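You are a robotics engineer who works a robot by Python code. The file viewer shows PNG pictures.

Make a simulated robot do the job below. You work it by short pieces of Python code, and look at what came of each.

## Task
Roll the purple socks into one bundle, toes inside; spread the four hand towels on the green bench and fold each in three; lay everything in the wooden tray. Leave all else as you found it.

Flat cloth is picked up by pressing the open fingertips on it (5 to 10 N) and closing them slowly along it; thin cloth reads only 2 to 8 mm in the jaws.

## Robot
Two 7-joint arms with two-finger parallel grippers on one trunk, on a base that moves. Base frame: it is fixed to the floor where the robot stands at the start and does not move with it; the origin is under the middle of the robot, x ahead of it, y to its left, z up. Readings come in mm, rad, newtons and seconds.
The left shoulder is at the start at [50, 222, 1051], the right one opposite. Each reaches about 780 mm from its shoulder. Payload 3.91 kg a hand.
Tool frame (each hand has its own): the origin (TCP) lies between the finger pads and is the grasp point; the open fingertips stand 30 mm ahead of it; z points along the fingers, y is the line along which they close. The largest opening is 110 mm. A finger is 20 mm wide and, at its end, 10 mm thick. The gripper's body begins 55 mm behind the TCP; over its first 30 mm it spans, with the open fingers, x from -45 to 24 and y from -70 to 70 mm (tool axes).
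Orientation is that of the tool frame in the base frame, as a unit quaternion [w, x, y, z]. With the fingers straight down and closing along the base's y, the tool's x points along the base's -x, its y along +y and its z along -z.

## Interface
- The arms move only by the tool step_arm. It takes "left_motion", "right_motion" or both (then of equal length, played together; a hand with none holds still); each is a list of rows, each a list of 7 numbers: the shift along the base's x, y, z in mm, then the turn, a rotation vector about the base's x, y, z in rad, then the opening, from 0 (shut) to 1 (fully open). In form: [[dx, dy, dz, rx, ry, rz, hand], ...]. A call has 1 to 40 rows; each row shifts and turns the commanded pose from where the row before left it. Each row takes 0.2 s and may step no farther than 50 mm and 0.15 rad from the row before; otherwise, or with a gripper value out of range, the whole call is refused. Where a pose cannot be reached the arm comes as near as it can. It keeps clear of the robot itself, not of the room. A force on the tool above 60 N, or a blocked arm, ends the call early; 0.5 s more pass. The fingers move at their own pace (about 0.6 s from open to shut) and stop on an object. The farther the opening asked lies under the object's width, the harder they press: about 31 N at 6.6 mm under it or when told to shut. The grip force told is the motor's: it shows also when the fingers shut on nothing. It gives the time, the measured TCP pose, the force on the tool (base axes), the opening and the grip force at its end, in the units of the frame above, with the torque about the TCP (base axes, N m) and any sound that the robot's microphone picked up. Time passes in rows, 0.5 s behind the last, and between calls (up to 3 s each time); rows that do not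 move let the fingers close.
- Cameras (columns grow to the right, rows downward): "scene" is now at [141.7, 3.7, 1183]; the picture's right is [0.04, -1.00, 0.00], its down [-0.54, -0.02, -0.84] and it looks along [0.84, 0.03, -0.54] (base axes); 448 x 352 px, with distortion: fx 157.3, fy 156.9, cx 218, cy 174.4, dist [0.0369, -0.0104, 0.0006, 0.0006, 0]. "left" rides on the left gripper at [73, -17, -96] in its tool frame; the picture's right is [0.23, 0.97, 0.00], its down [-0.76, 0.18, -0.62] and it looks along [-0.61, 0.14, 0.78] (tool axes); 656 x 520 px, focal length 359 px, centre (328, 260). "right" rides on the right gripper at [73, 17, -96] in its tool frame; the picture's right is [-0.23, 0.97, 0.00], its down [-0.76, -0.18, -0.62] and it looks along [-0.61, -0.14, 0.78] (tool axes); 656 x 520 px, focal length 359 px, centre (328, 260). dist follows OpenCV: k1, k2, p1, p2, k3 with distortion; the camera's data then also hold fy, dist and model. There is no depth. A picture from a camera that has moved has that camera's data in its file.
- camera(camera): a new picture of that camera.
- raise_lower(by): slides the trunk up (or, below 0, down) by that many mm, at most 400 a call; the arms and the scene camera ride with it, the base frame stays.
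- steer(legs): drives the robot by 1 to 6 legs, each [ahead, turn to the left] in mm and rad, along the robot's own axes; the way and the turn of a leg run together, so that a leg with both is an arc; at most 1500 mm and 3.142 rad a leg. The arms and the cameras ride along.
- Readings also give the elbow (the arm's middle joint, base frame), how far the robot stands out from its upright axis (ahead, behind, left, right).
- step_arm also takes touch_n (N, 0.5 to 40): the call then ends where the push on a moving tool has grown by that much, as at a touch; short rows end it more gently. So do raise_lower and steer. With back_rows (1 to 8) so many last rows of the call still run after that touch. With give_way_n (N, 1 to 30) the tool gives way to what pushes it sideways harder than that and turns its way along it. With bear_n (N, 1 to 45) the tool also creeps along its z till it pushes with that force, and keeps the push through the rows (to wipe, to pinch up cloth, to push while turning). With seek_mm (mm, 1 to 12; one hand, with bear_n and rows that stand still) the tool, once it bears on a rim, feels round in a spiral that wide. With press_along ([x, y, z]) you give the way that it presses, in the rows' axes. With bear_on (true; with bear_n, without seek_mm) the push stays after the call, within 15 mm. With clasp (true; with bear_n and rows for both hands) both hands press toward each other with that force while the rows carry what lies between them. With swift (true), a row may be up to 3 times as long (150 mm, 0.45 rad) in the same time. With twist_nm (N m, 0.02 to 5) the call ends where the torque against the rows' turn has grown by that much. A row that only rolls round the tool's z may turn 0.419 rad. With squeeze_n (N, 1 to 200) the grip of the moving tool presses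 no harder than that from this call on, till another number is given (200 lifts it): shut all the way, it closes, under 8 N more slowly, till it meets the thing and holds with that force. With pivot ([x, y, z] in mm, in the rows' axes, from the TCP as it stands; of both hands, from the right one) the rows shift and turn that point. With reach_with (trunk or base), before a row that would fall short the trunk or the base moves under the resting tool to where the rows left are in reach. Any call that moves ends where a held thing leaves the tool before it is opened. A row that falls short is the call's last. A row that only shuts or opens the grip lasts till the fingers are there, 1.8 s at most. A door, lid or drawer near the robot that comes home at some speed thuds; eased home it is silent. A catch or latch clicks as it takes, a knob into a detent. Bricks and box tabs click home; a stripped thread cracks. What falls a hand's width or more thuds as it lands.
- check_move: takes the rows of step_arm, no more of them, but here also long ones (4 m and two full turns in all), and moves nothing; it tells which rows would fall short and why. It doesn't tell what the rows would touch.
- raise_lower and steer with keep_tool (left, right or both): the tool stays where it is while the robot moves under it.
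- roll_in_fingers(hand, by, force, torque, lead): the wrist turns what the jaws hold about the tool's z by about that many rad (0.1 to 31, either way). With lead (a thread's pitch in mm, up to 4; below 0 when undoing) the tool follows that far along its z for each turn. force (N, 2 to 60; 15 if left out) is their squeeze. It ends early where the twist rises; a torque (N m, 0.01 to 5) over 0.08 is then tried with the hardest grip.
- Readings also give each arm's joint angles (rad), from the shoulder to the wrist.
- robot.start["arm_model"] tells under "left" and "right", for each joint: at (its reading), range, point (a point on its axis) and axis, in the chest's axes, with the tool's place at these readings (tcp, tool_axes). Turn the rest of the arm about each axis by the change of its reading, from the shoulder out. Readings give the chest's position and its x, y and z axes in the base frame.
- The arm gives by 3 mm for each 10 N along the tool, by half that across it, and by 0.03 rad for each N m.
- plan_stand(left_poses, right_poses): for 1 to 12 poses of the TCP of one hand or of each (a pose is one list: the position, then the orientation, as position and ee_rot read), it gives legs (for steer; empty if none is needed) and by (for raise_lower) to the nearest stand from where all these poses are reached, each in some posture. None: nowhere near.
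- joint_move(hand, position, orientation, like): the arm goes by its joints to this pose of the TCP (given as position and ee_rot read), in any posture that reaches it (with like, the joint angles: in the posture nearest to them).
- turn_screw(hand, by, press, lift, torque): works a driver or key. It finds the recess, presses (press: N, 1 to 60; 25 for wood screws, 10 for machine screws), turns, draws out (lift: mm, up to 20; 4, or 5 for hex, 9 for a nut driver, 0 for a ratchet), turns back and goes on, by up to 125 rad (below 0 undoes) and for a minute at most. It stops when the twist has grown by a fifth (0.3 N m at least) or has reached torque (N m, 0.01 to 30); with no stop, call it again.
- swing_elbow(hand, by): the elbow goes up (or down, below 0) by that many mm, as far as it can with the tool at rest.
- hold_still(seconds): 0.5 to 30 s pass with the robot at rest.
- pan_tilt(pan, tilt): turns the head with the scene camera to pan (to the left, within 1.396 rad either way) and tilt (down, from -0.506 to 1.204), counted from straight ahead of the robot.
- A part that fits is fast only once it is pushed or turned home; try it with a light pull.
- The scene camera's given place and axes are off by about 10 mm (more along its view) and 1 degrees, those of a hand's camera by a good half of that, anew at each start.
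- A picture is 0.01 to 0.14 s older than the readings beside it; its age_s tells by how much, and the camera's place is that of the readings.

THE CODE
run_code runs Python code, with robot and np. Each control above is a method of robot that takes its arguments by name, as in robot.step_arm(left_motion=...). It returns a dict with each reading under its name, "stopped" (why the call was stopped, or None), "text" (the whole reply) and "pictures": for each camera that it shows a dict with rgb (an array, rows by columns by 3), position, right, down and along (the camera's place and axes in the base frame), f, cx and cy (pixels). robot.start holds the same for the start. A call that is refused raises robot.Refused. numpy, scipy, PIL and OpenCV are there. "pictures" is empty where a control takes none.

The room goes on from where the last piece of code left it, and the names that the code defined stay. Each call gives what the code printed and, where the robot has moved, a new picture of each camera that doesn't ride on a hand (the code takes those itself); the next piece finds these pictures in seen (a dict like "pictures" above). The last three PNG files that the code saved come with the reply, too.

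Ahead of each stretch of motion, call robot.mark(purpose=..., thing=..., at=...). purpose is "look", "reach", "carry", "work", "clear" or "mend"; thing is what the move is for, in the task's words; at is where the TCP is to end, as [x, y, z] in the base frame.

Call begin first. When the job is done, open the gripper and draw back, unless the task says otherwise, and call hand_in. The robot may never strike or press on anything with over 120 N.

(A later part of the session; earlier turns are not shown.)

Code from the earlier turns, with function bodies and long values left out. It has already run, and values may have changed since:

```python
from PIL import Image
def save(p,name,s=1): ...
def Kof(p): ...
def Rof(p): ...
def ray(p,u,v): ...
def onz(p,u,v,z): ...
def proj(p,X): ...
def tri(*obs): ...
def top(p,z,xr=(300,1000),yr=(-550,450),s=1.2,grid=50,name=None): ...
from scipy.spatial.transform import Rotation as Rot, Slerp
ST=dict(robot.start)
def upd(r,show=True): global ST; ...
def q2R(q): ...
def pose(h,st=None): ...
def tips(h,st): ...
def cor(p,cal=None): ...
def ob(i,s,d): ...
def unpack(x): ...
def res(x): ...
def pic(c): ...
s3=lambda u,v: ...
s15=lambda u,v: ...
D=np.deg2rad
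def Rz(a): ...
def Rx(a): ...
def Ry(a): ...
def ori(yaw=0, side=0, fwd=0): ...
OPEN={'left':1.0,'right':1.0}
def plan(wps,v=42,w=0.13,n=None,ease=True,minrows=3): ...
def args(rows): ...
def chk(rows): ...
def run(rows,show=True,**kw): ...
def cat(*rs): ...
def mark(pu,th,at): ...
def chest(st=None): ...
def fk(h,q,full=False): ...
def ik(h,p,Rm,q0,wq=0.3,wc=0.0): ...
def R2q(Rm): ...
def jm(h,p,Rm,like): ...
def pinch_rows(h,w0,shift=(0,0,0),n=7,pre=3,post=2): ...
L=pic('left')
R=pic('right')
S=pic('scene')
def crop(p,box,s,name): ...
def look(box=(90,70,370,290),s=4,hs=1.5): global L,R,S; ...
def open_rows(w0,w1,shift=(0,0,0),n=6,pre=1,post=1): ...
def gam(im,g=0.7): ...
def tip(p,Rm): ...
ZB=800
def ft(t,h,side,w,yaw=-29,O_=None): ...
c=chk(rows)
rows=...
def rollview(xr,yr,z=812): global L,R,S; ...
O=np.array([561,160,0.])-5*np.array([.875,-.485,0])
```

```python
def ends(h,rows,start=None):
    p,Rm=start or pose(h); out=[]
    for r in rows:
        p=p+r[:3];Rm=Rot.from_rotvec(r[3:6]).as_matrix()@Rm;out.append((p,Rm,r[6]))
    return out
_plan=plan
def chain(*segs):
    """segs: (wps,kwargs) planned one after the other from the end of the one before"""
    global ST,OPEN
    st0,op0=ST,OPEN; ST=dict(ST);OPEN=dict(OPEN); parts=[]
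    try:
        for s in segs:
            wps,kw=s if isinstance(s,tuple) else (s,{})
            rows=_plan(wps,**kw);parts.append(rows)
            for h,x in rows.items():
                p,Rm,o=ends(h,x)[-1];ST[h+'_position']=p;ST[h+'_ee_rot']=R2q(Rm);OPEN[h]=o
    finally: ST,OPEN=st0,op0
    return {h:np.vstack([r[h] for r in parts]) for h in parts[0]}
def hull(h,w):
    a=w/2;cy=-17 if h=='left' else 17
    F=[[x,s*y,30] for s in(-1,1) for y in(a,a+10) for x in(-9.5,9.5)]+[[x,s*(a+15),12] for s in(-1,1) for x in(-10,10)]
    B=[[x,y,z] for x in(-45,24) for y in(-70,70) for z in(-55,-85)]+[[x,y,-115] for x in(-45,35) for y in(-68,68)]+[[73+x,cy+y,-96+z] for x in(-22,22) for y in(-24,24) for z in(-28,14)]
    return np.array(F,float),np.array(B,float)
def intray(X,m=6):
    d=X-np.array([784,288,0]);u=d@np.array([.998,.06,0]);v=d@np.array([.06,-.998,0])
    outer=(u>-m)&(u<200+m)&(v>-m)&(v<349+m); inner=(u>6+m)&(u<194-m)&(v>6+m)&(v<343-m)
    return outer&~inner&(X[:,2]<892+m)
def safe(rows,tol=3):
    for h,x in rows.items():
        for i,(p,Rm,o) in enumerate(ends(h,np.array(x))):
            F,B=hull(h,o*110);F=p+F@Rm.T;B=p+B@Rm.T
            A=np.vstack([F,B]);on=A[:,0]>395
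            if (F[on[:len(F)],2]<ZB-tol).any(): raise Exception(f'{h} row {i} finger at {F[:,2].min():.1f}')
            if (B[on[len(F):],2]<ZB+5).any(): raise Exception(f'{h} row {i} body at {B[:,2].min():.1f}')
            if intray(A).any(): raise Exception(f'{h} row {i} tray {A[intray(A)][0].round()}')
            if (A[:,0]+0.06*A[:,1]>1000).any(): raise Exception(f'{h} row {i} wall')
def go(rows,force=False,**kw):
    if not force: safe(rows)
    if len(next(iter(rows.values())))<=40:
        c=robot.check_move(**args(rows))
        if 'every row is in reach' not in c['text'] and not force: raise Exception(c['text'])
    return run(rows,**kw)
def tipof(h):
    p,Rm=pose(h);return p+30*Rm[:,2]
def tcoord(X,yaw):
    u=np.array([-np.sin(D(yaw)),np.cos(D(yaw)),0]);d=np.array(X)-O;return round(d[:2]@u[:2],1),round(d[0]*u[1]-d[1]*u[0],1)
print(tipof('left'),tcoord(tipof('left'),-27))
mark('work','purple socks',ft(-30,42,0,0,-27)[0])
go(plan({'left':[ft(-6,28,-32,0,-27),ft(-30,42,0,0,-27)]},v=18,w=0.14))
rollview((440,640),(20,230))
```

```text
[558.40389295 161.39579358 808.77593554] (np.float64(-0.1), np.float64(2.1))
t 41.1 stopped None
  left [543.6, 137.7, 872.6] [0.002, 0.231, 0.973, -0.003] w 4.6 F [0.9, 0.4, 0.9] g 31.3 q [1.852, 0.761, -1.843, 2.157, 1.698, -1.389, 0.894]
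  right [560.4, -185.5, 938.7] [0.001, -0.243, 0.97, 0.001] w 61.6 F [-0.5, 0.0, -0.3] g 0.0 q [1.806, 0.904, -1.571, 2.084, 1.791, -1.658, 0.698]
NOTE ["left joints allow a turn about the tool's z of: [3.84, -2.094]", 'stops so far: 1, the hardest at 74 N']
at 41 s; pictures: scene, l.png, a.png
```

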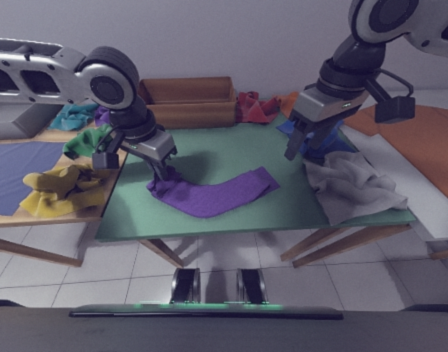

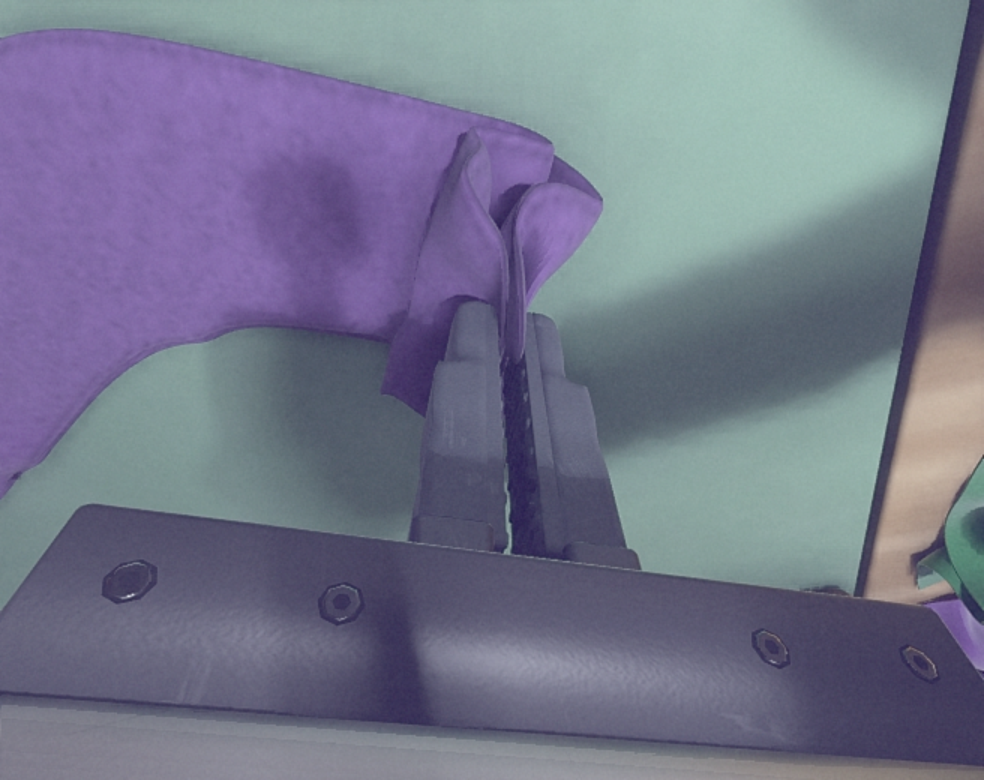

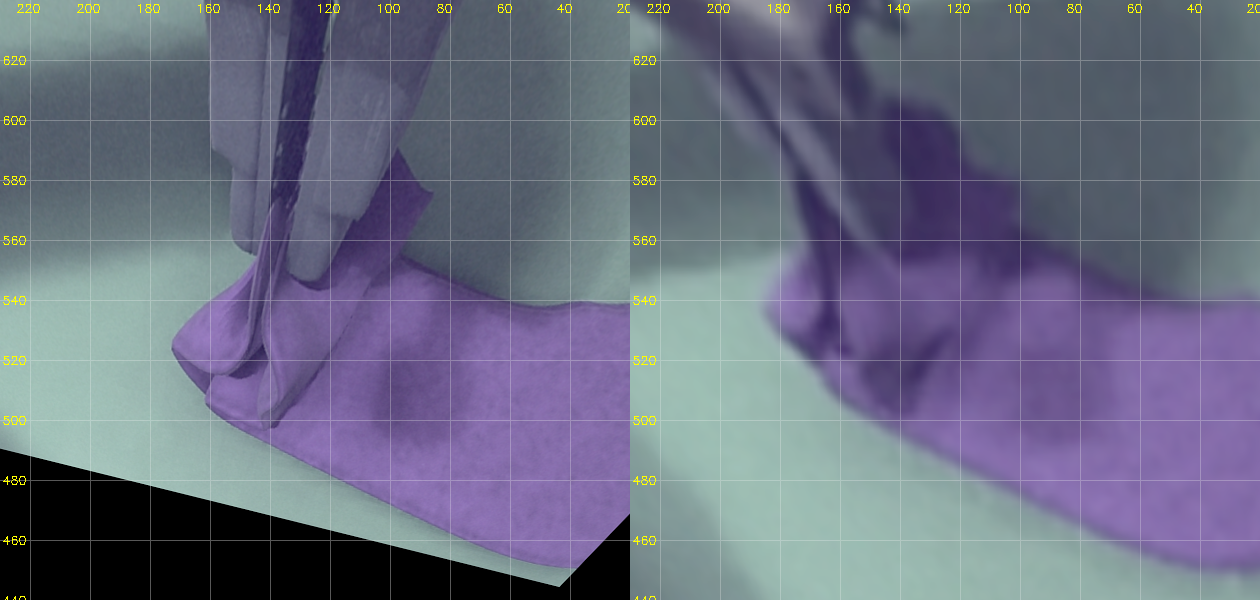

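```python
mark('mend','purple socks',ft(18,15,48,0,-27)[0])
go(plan({'left':[ft(12,60,-4,0,-27),ft(54,34,4,0,-27),ft(40,26,28,0,-27),ft(18,16,48,0,-27)]},v=22,w=0.14))
rollview((460,660),(50,260))
```

```text
t 44.4 stopped None
  left [554.9, 157.7, 836.9] [0.096, 0.215, 0.888, 0.396] w 4.6 F [-0.3, -1.8, 3.2] g 31.0 q [1.854, 0.216, -2.162, 2.105, 1.379, -1.801, 1.374]
  right [560.4, -185.5, 938.6] [0.001, -0.243, 0.97, 0.001] w 61.6 F [-0.7, -0.3, 0.3] g 0.0 q [1.805, 0.904, -1.573, 2.086, 1.787, -1.656, 0.698]
NOTE ["left joints allow a turn about the tool's z of: [4.363, -1.571]", 'stops so far: 1, the hardest at 74 N']
at 45 s; pictures: scene, l.png, a.png
```

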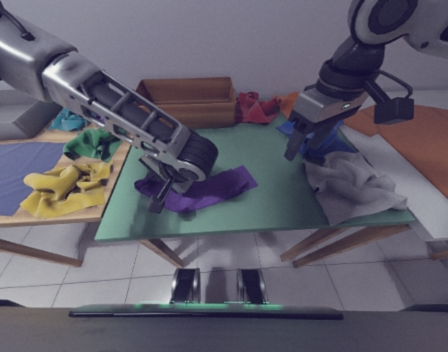

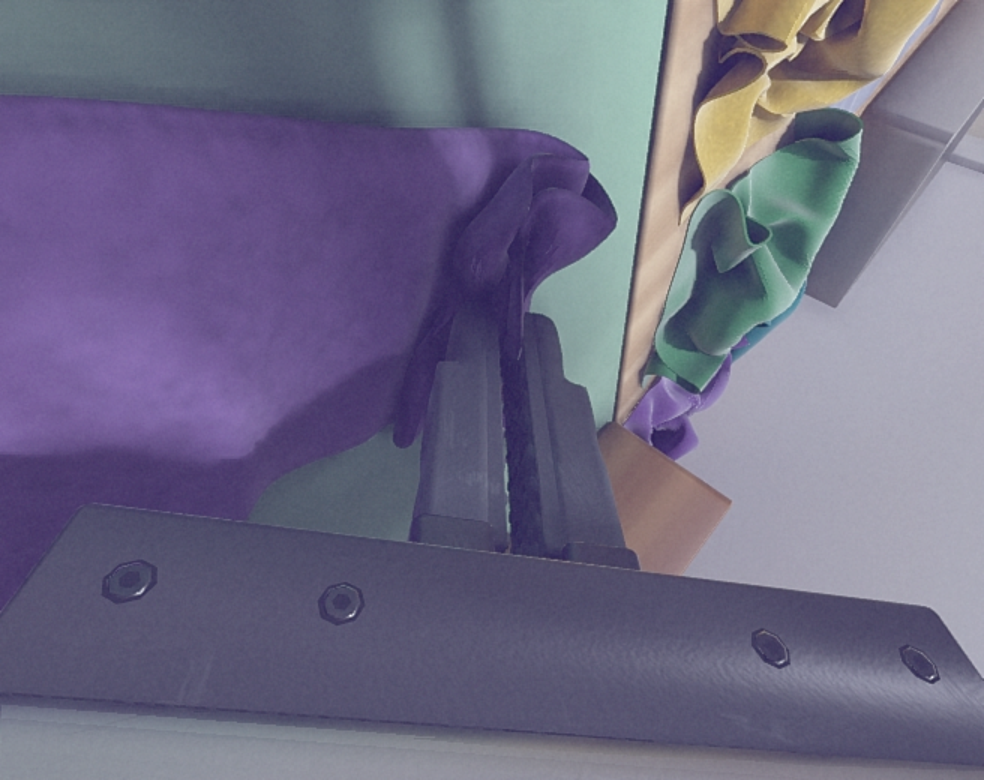

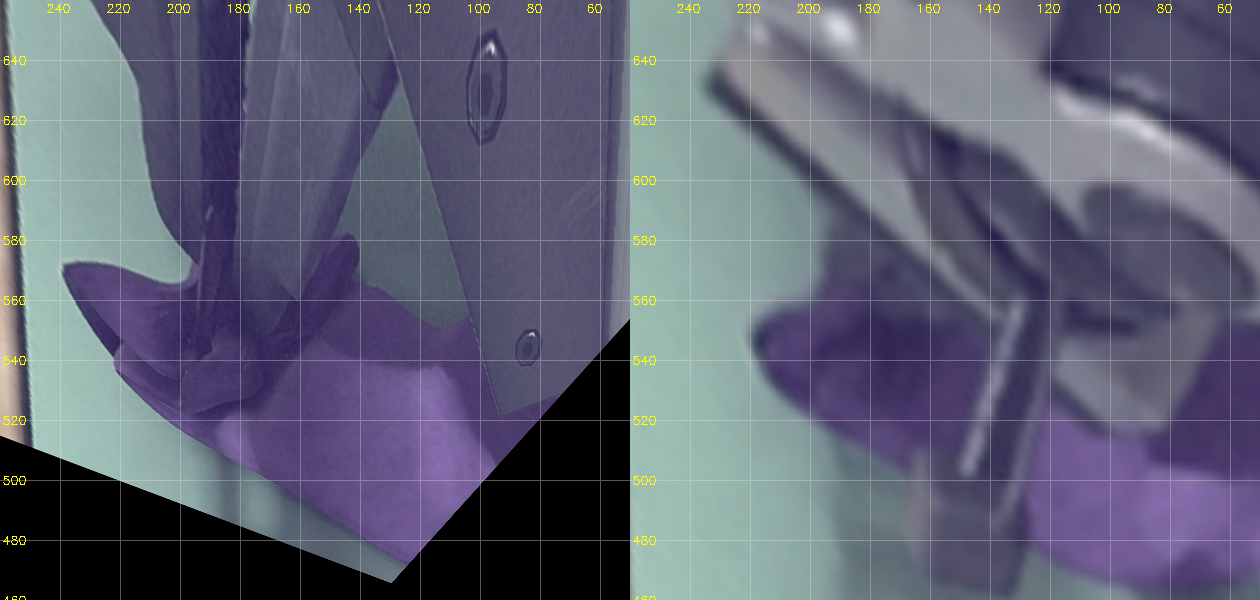

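```python
mark('work','purple socks',ft(-44,17,48,0,-27)[0])
go(plan({'left':[ft(14,38,40,0,-27),ft(-10,44,42,0,-27),ft(-34,32,46,0,-27),ft(-44,18,48,0,-27)]},v=16,w=0.14))
rollview((440,640),(20,230))
```

```text
t 46.6 stopped None
  left [525.9, 103.8, 837.0] [0.093, 0.211, 0.89, 0.393] w 4.6 F [-0.3, -2.2, 1.5] g 31.5 q [1.866, 0.003, -2.119, 2.042, 1.543, -1.789, 1.492]
  right [560.4, -185.6, 938.6] [0.001, -0.243, 0.97, 0.001] w 61.6 F [-0.5, -1.0, -0.2] g 0.1 q [1.805, 0.904, -1.571, 2.086, 1.787, -1.656, 0.698]
NOTE ["left joints allow a turn about the tool's z of: [4.363, -1.396]", 'stops so far: 1, the hardest at 74 N']
at 47 s; pictures: scene, l.png, a.png
```

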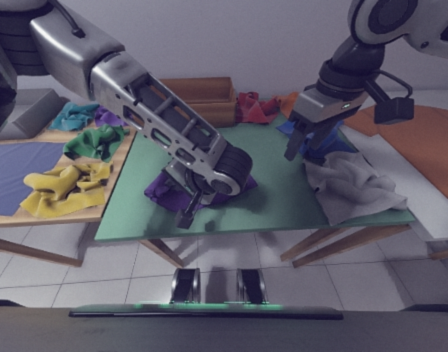

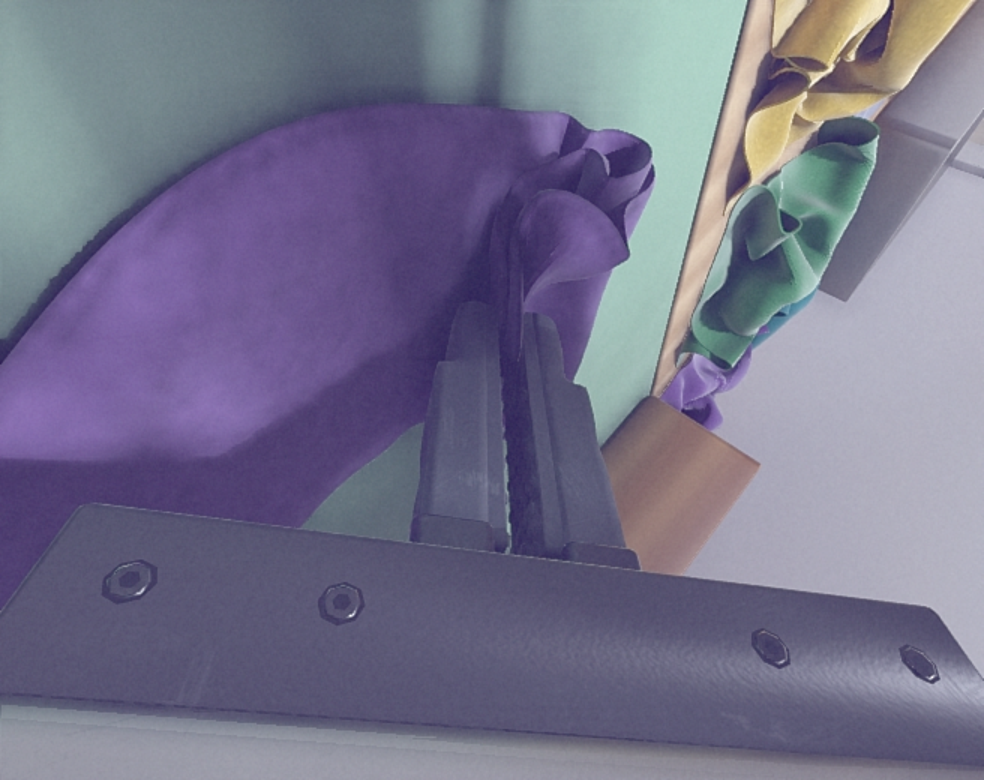

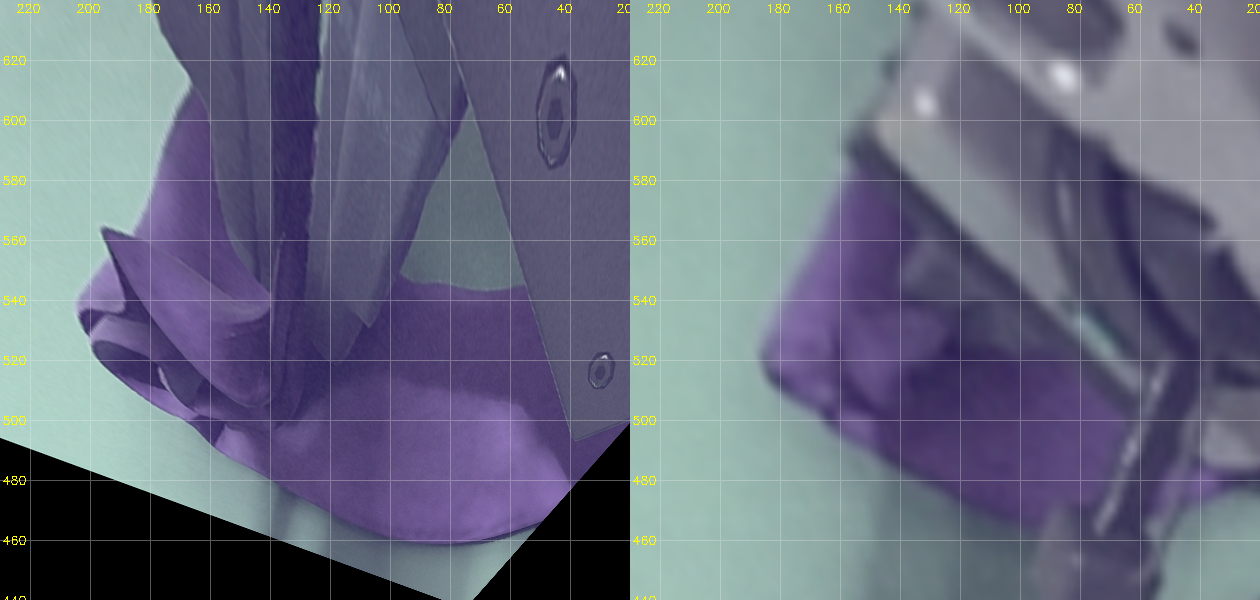

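```python
def release(t,h,yaw,side=48,tend=None,send=-12,yend=None):
    tend=t+22 if tend is None else tend; yend=yaw if yend is None else yend
    return chain(({'left':[ft(t+6,h+6,side,22,yaw)]},dict(n=2,ease=False)),({'left':[ft(t-14,h+22,side,24,yaw),ft(t-8,h+40,side*.5,45,yaw),ft(tend,55,send,56,yend)]},dict(v=20,w=0.14)))
mark('work','purple socks',ft(-22,55,-12,56,-27)[0])
go(release(-44,18,-27))
rollview((440,640),(20,230))
```

```text
t 50.1 stopped None
  left [549.8, 148.4, 884.2] [-0.024, 0.236, 0.967, -0.099] w 56.6 F [1.3, 1.8, -0.2] g 0.0 q [1.859, 0.883, -1.845, 2.093, 1.868, -1.311, 0.667]
  right [560.5, -185.6, 938.6] [0.001, -0.243, 0.97, 0.001] w 61.6 F [0.7, -0.6, -0.3] g 0.1 q [1.805, 0.904, -1.571, 2.086, 1.787, -1.656, 0.698]
NOTE ["left joints allow a turn about the tool's z of: [3.665, -2.618]", 'stops so far: 1, the hardest at 74 N']
at 50 s; pictures: scene, l.png, a.png
```

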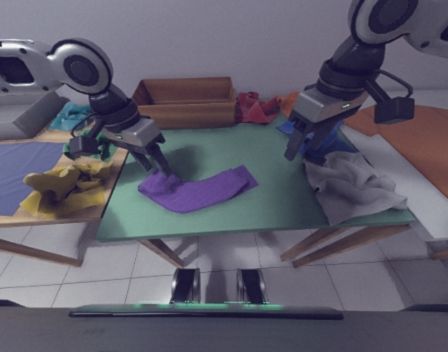

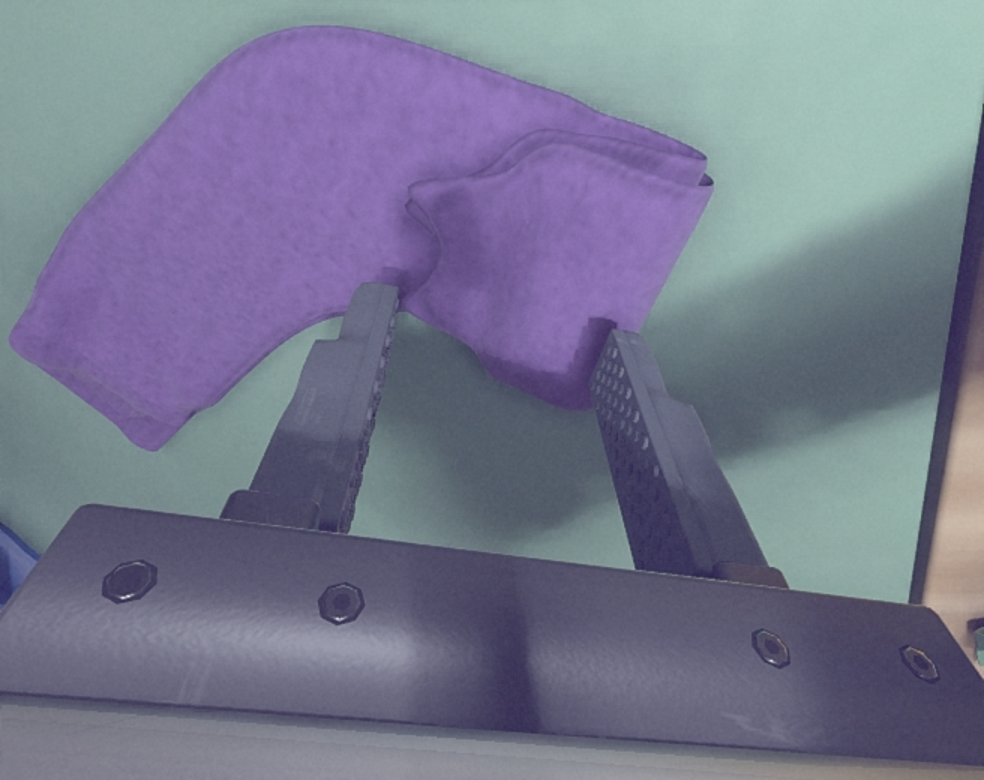

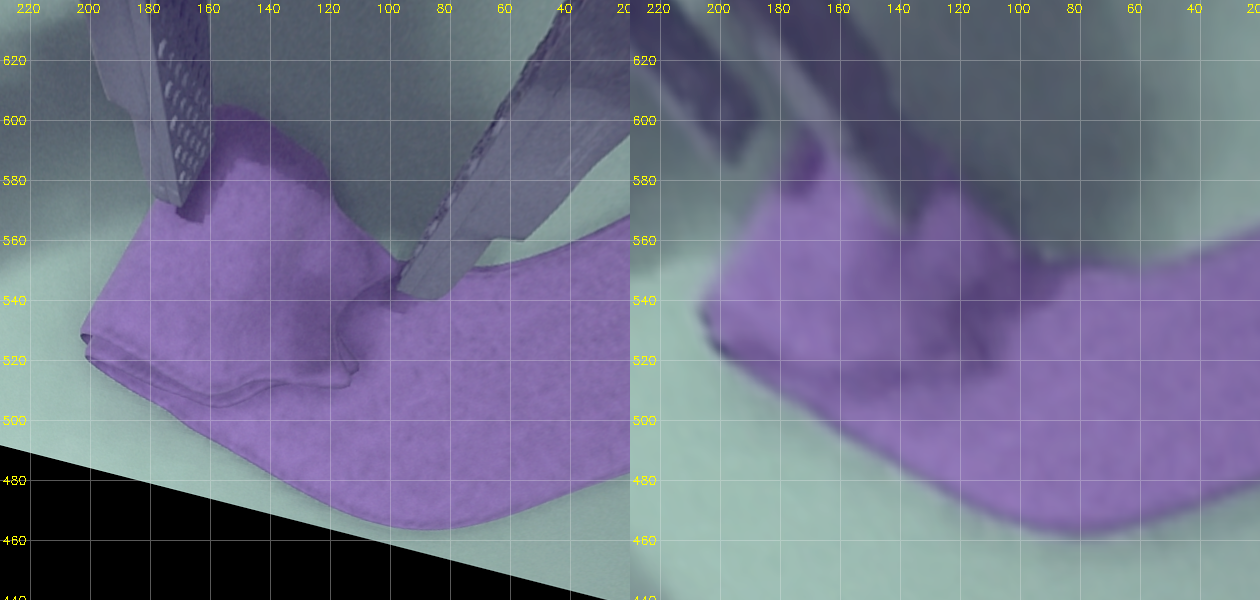

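```python
O=np.array([565,179,0.])
def hgt(w,side): return (w/2+10)*abs(np.sin(D(side)))+0.7
def grip_rear(t0,t1,w0,w1,side,yaw,wcmd=0):
    return chain(({'left':[ft(t0+3,hgt(w0,side)+20,side,w0,yaw),ft(t0,hgt(w0,side),side,w0,yaw)]},dict(v=16,w=0.14)),
      ({'left':[ft(t1,hgt(w1,side),side,w1,yaw)]},dict(n=5,ease=False)),({'left':[ft(t1,hgt(w1,side),side,wcmd,yaw)]},dict(n=2,ease=False)))
mark('work','purple socks',ft(-20,6,-20,0,-29)[0])
go(grip_rear(-13,-20,40,9,-20,-29))
L=pic('left');Image.fromarray(gam(L['rgb'])).save('b.png')
if ST['left_width']>4:
    mark('work','purple socks',ft(-72,21,48,0,-29)[0])
    go(plan({'left':[ft(-24,22,-5,0,-29),ft(-45,36,20,0,-29),ft(-64,30,40,0,-29),ft(-72,22,48,0,-29)]},v=16,w=0.14))
rollview((440,640),(20,230))
```

```text
t 53.0 stopped None
  left [560.3, 170.0, 835.2] [-0.044, 0.246, 0.953, -0.169] w 6.9 F [0.9, 1.5, 2.8] g 19.8 q [1.695, 0.972, -1.857, 1.993, 1.887, -1.218, 0.419]
  right [560.3, -185.6, 938.6] [0.001, -0.243, 0.97, 0.001] w 61.6 F [0.7, -0.7, -0.4] g 0.1 q [1.805, 0.904, -1.571, 2.086, 1.787, -1.656, 0.698]
NOTE ["left joints allow a turn about the tool's z of: [3.491, -2.618]", 'stops so far: 1, the hardest at 74 N']
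t 56.0 stopped None
  left [518.7, 98.0, 840.7] [0.103, 0.227, 0.886, 0.392] w 6.7 F [0.1, -2.3, 1.6] g 18.8 q [1.904, -0.033, -2.121, 2.07, 1.564, -1.761, 1.506]
  right [560.4, -185.6, 938.6] [0.001, -0.243, 0.97, 0.001] w 61.6 F [0.4, -0.4, 0.2] g 0.1 q [1.805, 0.904, -1.571, 2.086, 1.789, -1.656, 0.698]
NOTE ["left joints allow a turn about the tool's z of: [4.363, -1.396]", 'stops so far: 1, the hardest at 74 N']
at 56 s; pictures: scene, b.png, l.png, a.png
```

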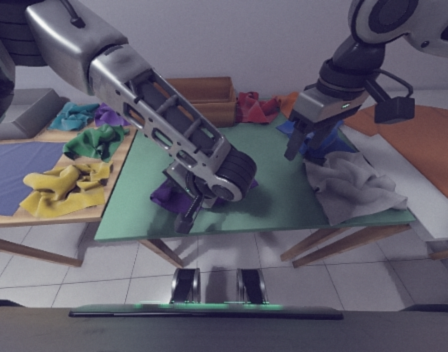

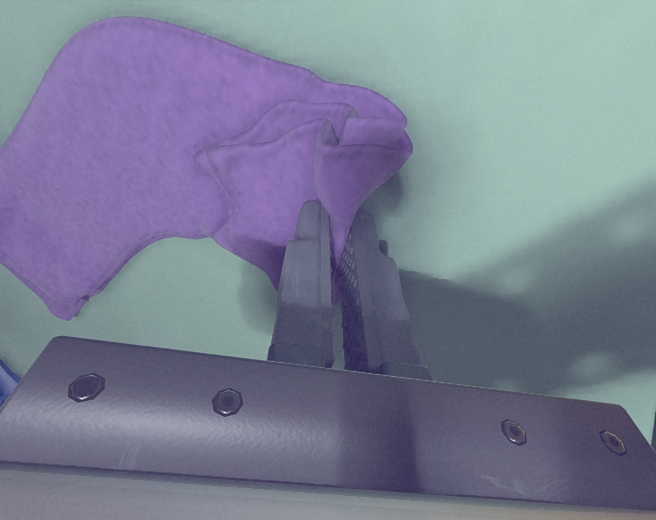

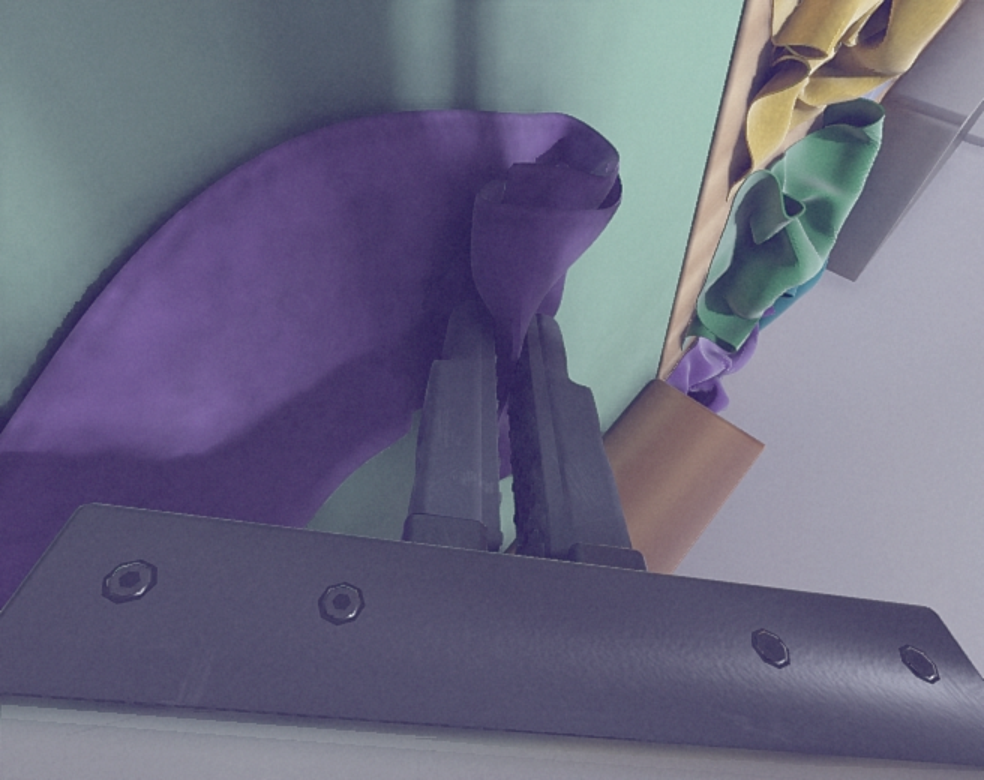

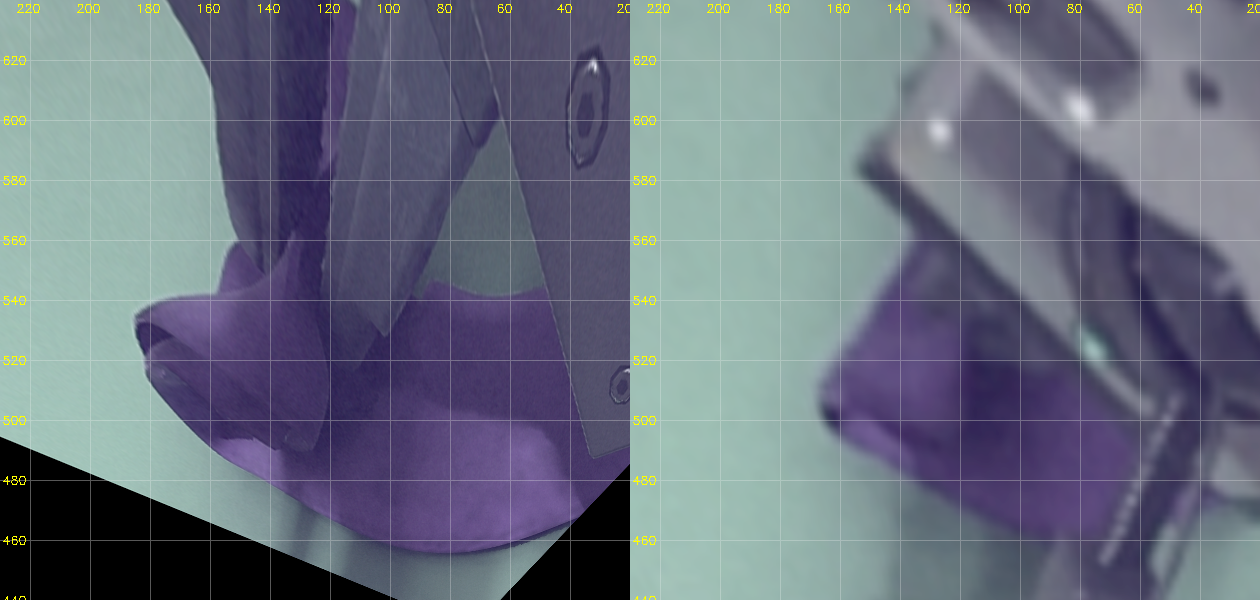

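```python
def release(t,h,yaw,side=48,tend=None,send=-12,yend=None,pre=None):
    tend=t+22 if tend is None else tend; yend=yaw if yend is None else yend
    segs=[]
    if pre: segs.append(({'left':pre},dict(v=16,w=.14,minrows=2,ease=False)))
    segs+=[({'left':[ft(t+5,h+5,side,22,yaw)]},dict(n=2,ease=False)),({'left':[ft(t-16,h+20,side,24,yaw),ft(t-10,h+40,side*.5,45,yaw),ft(tend,60,send,56,yend)]},dict(v=20,w=0.14))]
    return chain(*segs)
mark('work','purple socks',ft(-62,60,-12,56,-29)[0])
go(release(-82,19,-29,pre=[ft(-82,19,48,0,-29)],tend=-66))
rollview((430,630),(-10,200))
```

```text
t 59.9 stopped None
  left [536.9, 126.0, 888.9] [-0.025, 0.25, 0.963, -0.098] w 55.9 F [0.3, 0.4, 0.1] g 0.0 q [1.899, 0.819, -1.861, 2.128, 1.887, -1.278, 0.723]
  right [560.4, -185.8, 938.5] [0.001, -0.243, 0.97, 0.001] w 61.6 F [-0.5, -0.6, 0.8] g 0.2 q [1.806, 0.904, -1.571, 2.086, 1.789, -1.658, 0.698]
NOTE ["left joints allow a turn about the tool's z of: [3.665, -2.618]", 'stops so far: 1, the hardest at 74 N']
at 60 s; pictures: scene, l.png, a.png
```

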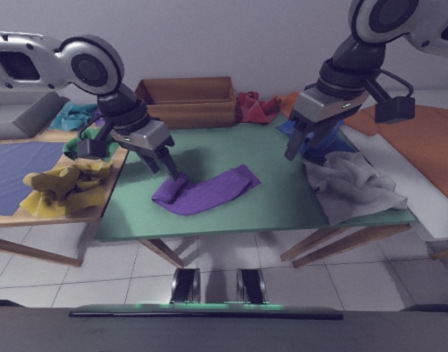

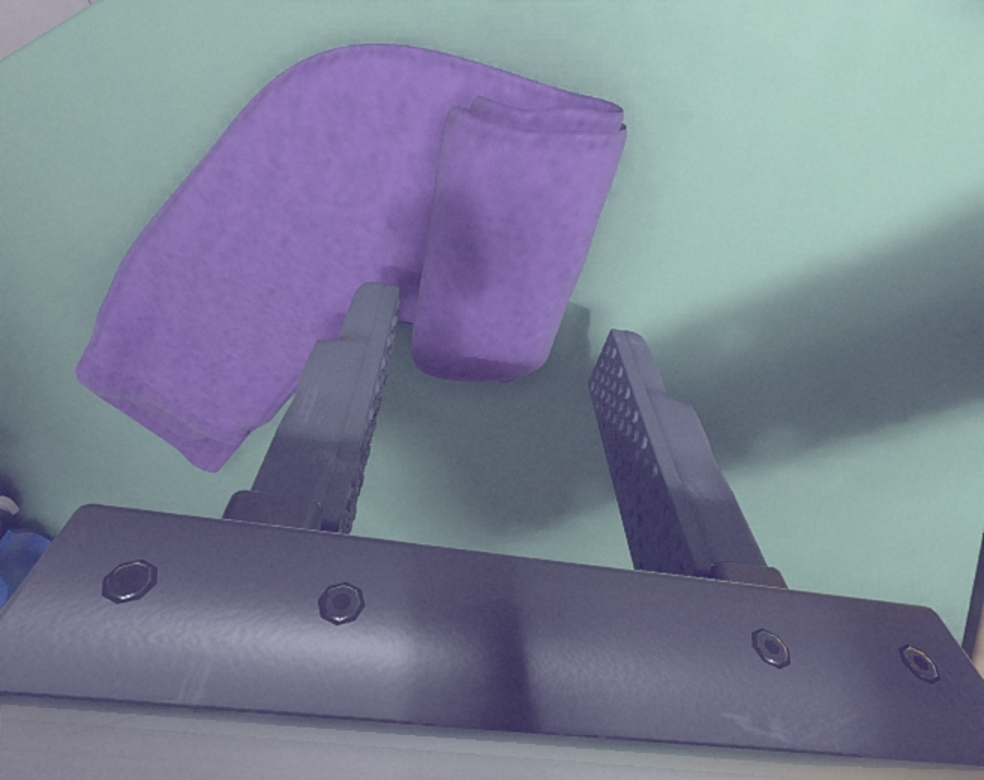

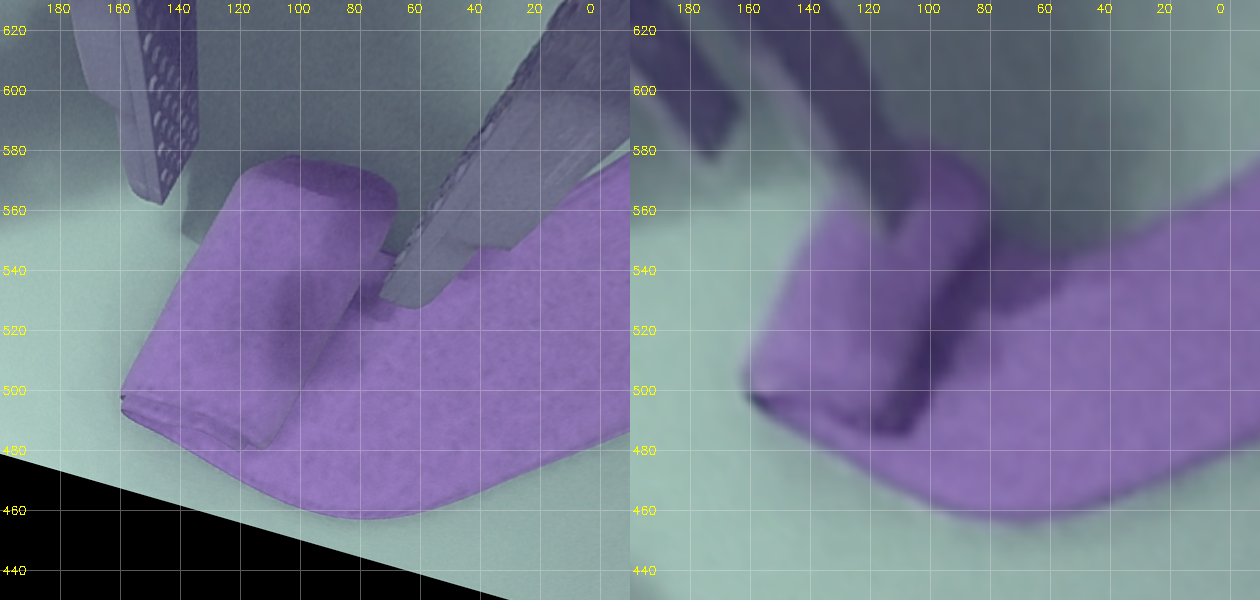

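```python
def fp(x,y,h,side,w,yaw): return ft(0,h,side,w,yaw,np.array([x,y,0.]))
O=np.array([533,140,0.])
def grip_rear(t0,t1,w0,w1,side,yaw,up=2,hand='left'):
    return chain(({hand:[ft(t0+3,hgt(w0,side)+22,side,w0,yaw),ft(t0,hgt(w0,side),side,w0,yaw)]},dict(v=16,w=0.14)),
      ({hand:[ft(t1,hgt(w1,side)+up,side,w1,yaw)]},dict(n=5,ease=False)),({hand:[ft(t1,hgt(w1,side)+up+2,side,0,yaw)]},dict(n=2,ease=False)))
flip=[ft(-26,30,-10,0,-24),ft(-52,44,18,0,-14),fp(520,62,36,38,0,-5),fp(517,44,22,46,0,0)]
print(ik('left',flip[-1][0],flip[-1][1],ST['left_joint angles']))
mark('work','purple socks',ft(-20,12,-30,0,-28)[0])
go(grip_rear(-12,-20,44,16,-30,-28))
L=pic('left');Image.fromarray(gam(L['rgb'])).save('b.png')
if ST['left_width']>6:
    mark('work','purple socks',flip[-1][0])
    go(plan({'left':flip},v=16,w=0.14))
rollview((430,630),(-50,160))
```

```text
(array([ 1.89214752, -0.26006472, -2.11705874,  1.57953724,  1.99159261,
       -1.77189007,  1.62623788]), np.float64(0.0008872718200623709))
t 62.8 stopped None
  left [530.0, 135.8, 840.7] [-0.064, 0.234, 0.936, -0.254] w 9.0 F [0.5, 1.6, 2.9] g 31.3 q [1.66, 0.986, -1.845, 2.058, 2.012, -1.112, 0.421]
  right [560.3, -185.6, 938.6] [0.001, -0.243, 0.97, 0.001] w 61.6 F [-1.5, -0.6, 1.3] g 0.1 q [1.806, 0.904, -1.571, 2.086, 1.789, -1.658, 0.698]
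NOTE ["left joints allow a turn about the tool's z of: [3.491, -2.967]", 'stops so far: 1, the hardest at 74 N']
Traceback (most recent call last):
  File "code29", line 14, in <module>
    go(plan({'left':flip},v=16,w=0.14))
    ~~^^^^^^^^^^^^^^^^^^^^^^^^^^^^^^^^^
  File "code23", line 42, in go
    if 'every row is in reach' not in c['text'] and not force: raise Exception(c['text'])
                                                               ^^^^^^^^^^^^^^^^^^^^^^^^^^
Exception: left hand would fall short: row 13 (row 13: the arm would meet the other arm; short by 6.0 mm and 0.035 rad; the last pose is in reach with the trunk moved by 50.0 mm; with reach_with the robot looks for a place from which the rows are in reach)
at 63 s; pictures: scene, b.png
```

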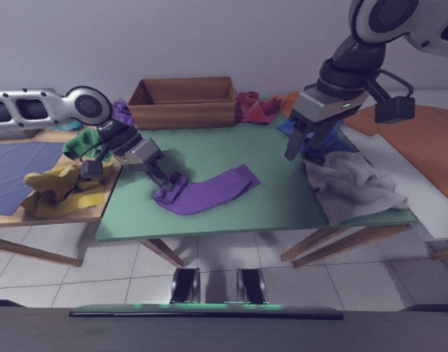

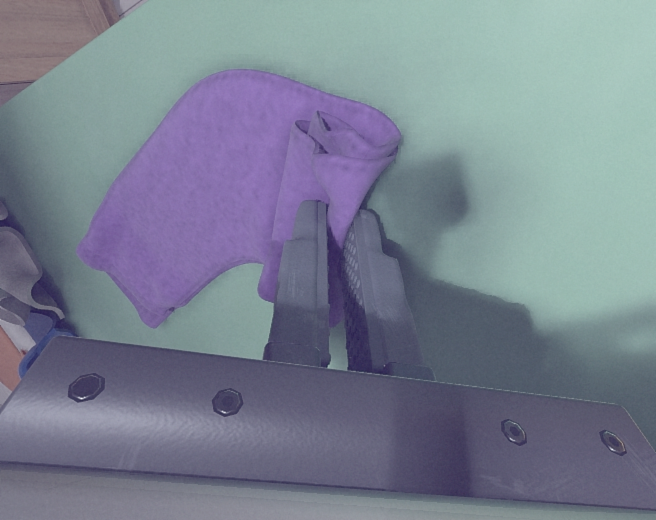

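```python
mark('work','purple socks',flip[-1][0])
rw=[([555,-230,955],ori(21),70),([545,-290,975],ori(12),70),([535,-330,990],ori(4),70),([530,-345,995],ori(0),70)]
go(plan({'left':flip,'right':rw},v=22,w=0.14))
rollview((430,630),(-50,160))
```

```text
t 66.6 stopped None
  left [516.9, 22.3, 842.6] [0.0, 0.003, 0.921, 0.391] w 7.6 F [-0.1, -0.8, 0.9] g 29.1 q [1.857, -0.241, -2.086, 1.581, 1.955, -1.808, 1.639]
  right [530.7, -344.3, 994.8] [0.001, -0.001, 1.0, -0.002] w 68.5 F [0.3, -0.6, -0.4] g 0.1 q [1.909, 1.358, -1.47, 2.042, 1.84, -1.92, 0.731]
NOTE ["left joints allow a turn about the tool's z of: [4.712, -1.396]", "right joints allow a turn about the tool's z of: [2.269, -3.665]", 'stops so far: 1, the hardest at 74 N']
at 67 s; pictures: scene, l.png, a.png
```

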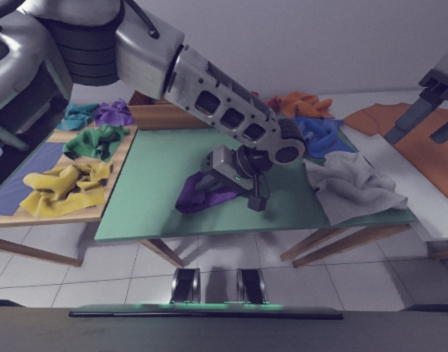

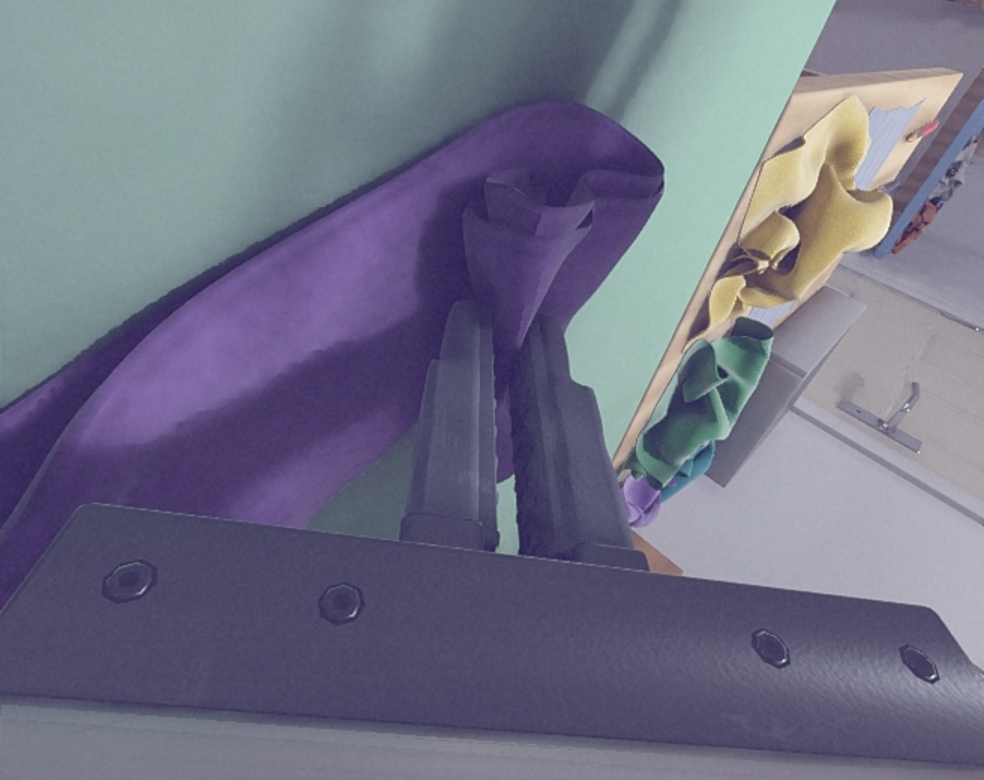

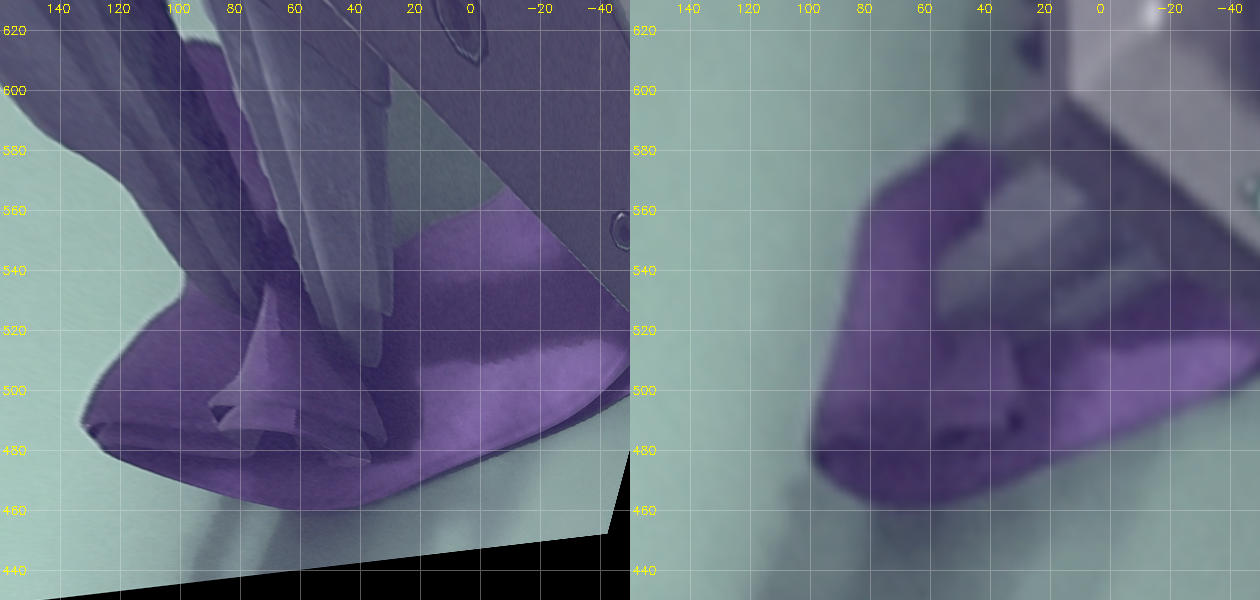

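```python
O=np.array([517,44,0.])
mark('work','purple socks',ft(18,60,-12,56,0)[0])
go(release(0,22,0,side=46,tend=18))
rollview((430,630),(-80,130))
```

```text
t 70.0 stopped None
  left [517.2, 68.5, 888.8] [0.001, -0.003, 0.995, -0.105] w 54.7 F [-1.2, 0.7, 0.0] g 0.0 q [1.894, 0.663, -1.822, 2.215, 1.758, -1.175, 1.508]
  right [530.6, -344.3, 994.8] [0.001, 0.0, 1.0, -0.002] w 68.5 F [0.1, -0.7, -0.7] g 0.0 q [1.911, 1.358, -1.47, 2.04, 1.841, -1.922, 0.731]
NOTE ["left joints allow a turn about the tool's z of: [4.538, -2.094]", 'stops so far: 1, the hardest at 74 N']
at 70 s; pictures: scene, l.png, a.png
```

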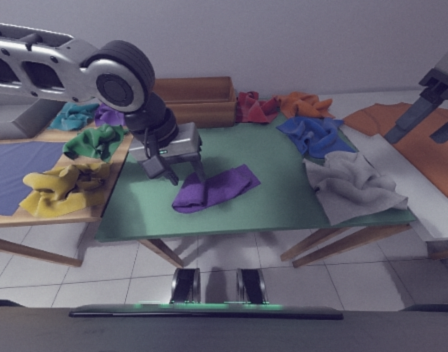

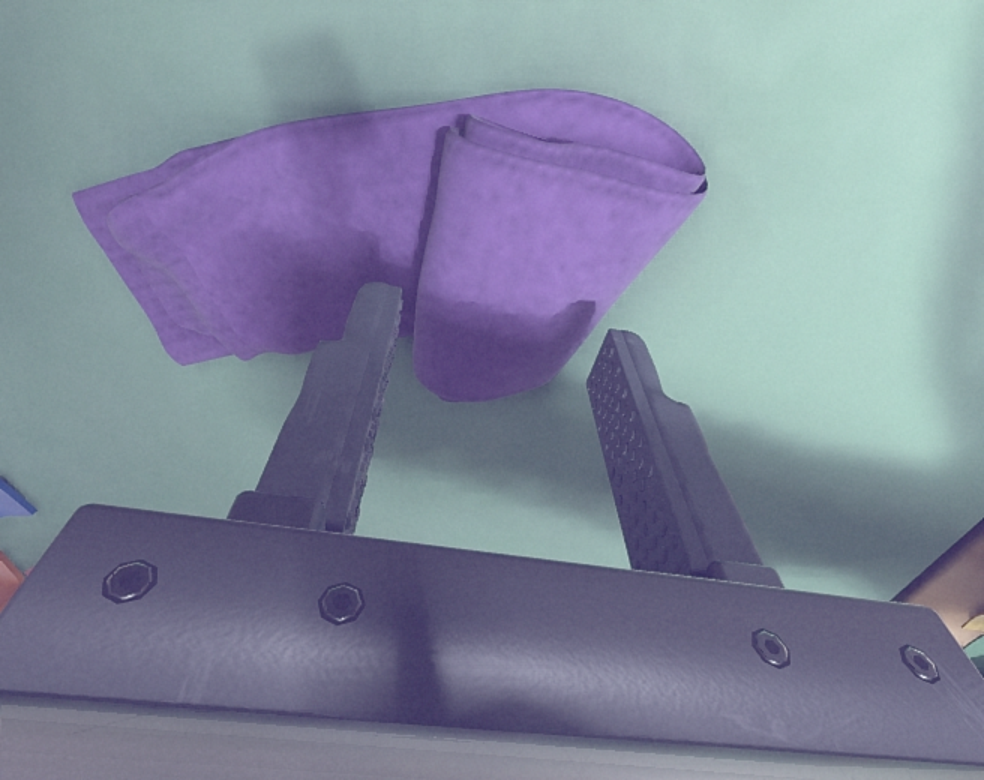

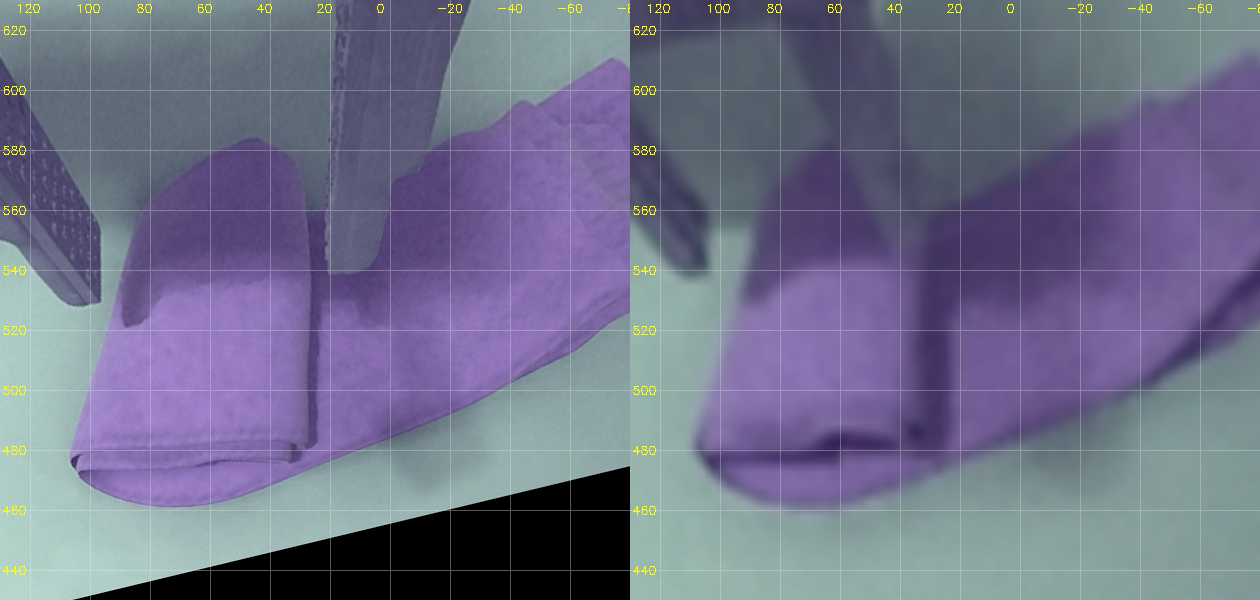

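```python
for h in('left','right'):
    for a in ((527,75,12,-30,0,-8),(527,85,20,-30,0,-8),(532,-6,24,46,0,12),(532,-6,24,38,0,12),(534,-22,44,38,0,12),(532,10,12,-30,0,8),(560,-70,26,44,0,24)):
        p,Rm,_=fp(*a);q,e=ik(h,p,Rm,ST[h+'_joint angles'],wq=1,wc=.5);print(h,a,q.round(2),round(e,1))
```

```text
left (527, 75, 12, -30, 0, -8) [ 1.63  0.92 -1.82  2.18  1.76 -0.92  1.01] 0.0
left (527, 85, 20, -30, 0, -8) [ 1.65  0.96 -1.81  2.19  1.79 -0.95  0.98] 0.0
left (532, -6, 24, 46, 0, 12) [ 1.72 -0.35 -2.02  1.2   1.98 -1.97  1.66] 0.0
left (532, -6, 24, 38, 0, 12) [ 1.78 -0.26 -1.98  1.34  1.98 -1.84  1.7 ] 0.0
left (534, -22, 44, 38, 0, 12) [ 1.81 -0.3  -1.95  1.27  2.01 -1.88  1.67] 0.0
left (532, 10, 12, -30, 0, 8) [ 1.64  0.7  -1.83  2.22  1.42 -0.85  1.69] 0.0
left (560, -70, 26, 44, 0, 24) [ 1.61 -0.39 -1.87  0.92  1.89 -2.    1.71] 31.0
right (527, 75, 12, -30, 0, -8) [ 1.6  -0.37 -1.78  1.19  1.74 -1.9   1.68] 0.0
right (527, 85, 20, -30, 0, -8) [ 1.55 -0.39 -1.7   1.14  1.65 -1.98  1.67] 0.0
right (532, -6, 24, 46, 0, 12) [ 1.25  0.81 -1.47  2.05  1.82 -0.9   0.84] 0.0
right (532, -6, 24, 38, 0, 12) [ 1.32  0.75 -1.48  2.07  1.71 -1.    1.  ] 0.0
right (534, -22, 44, 38, 0, 12) [ 1.37  0.8  -1.47  2.09  1.79 -1.03  0.97] 0.0
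right (532, 10, 12, -30, 0, 8) [ 1.64 -0.14 -1.79  1.58  1.64 -1.86  1.56] 0.0
right (560, -70, 26, 44, 0, 24) [ 1.28  0.86 -1.43  1.84  2.06 -1.18  0.4 ] 0.0
at 70 s; pictures: none, as the robot has not moved
```

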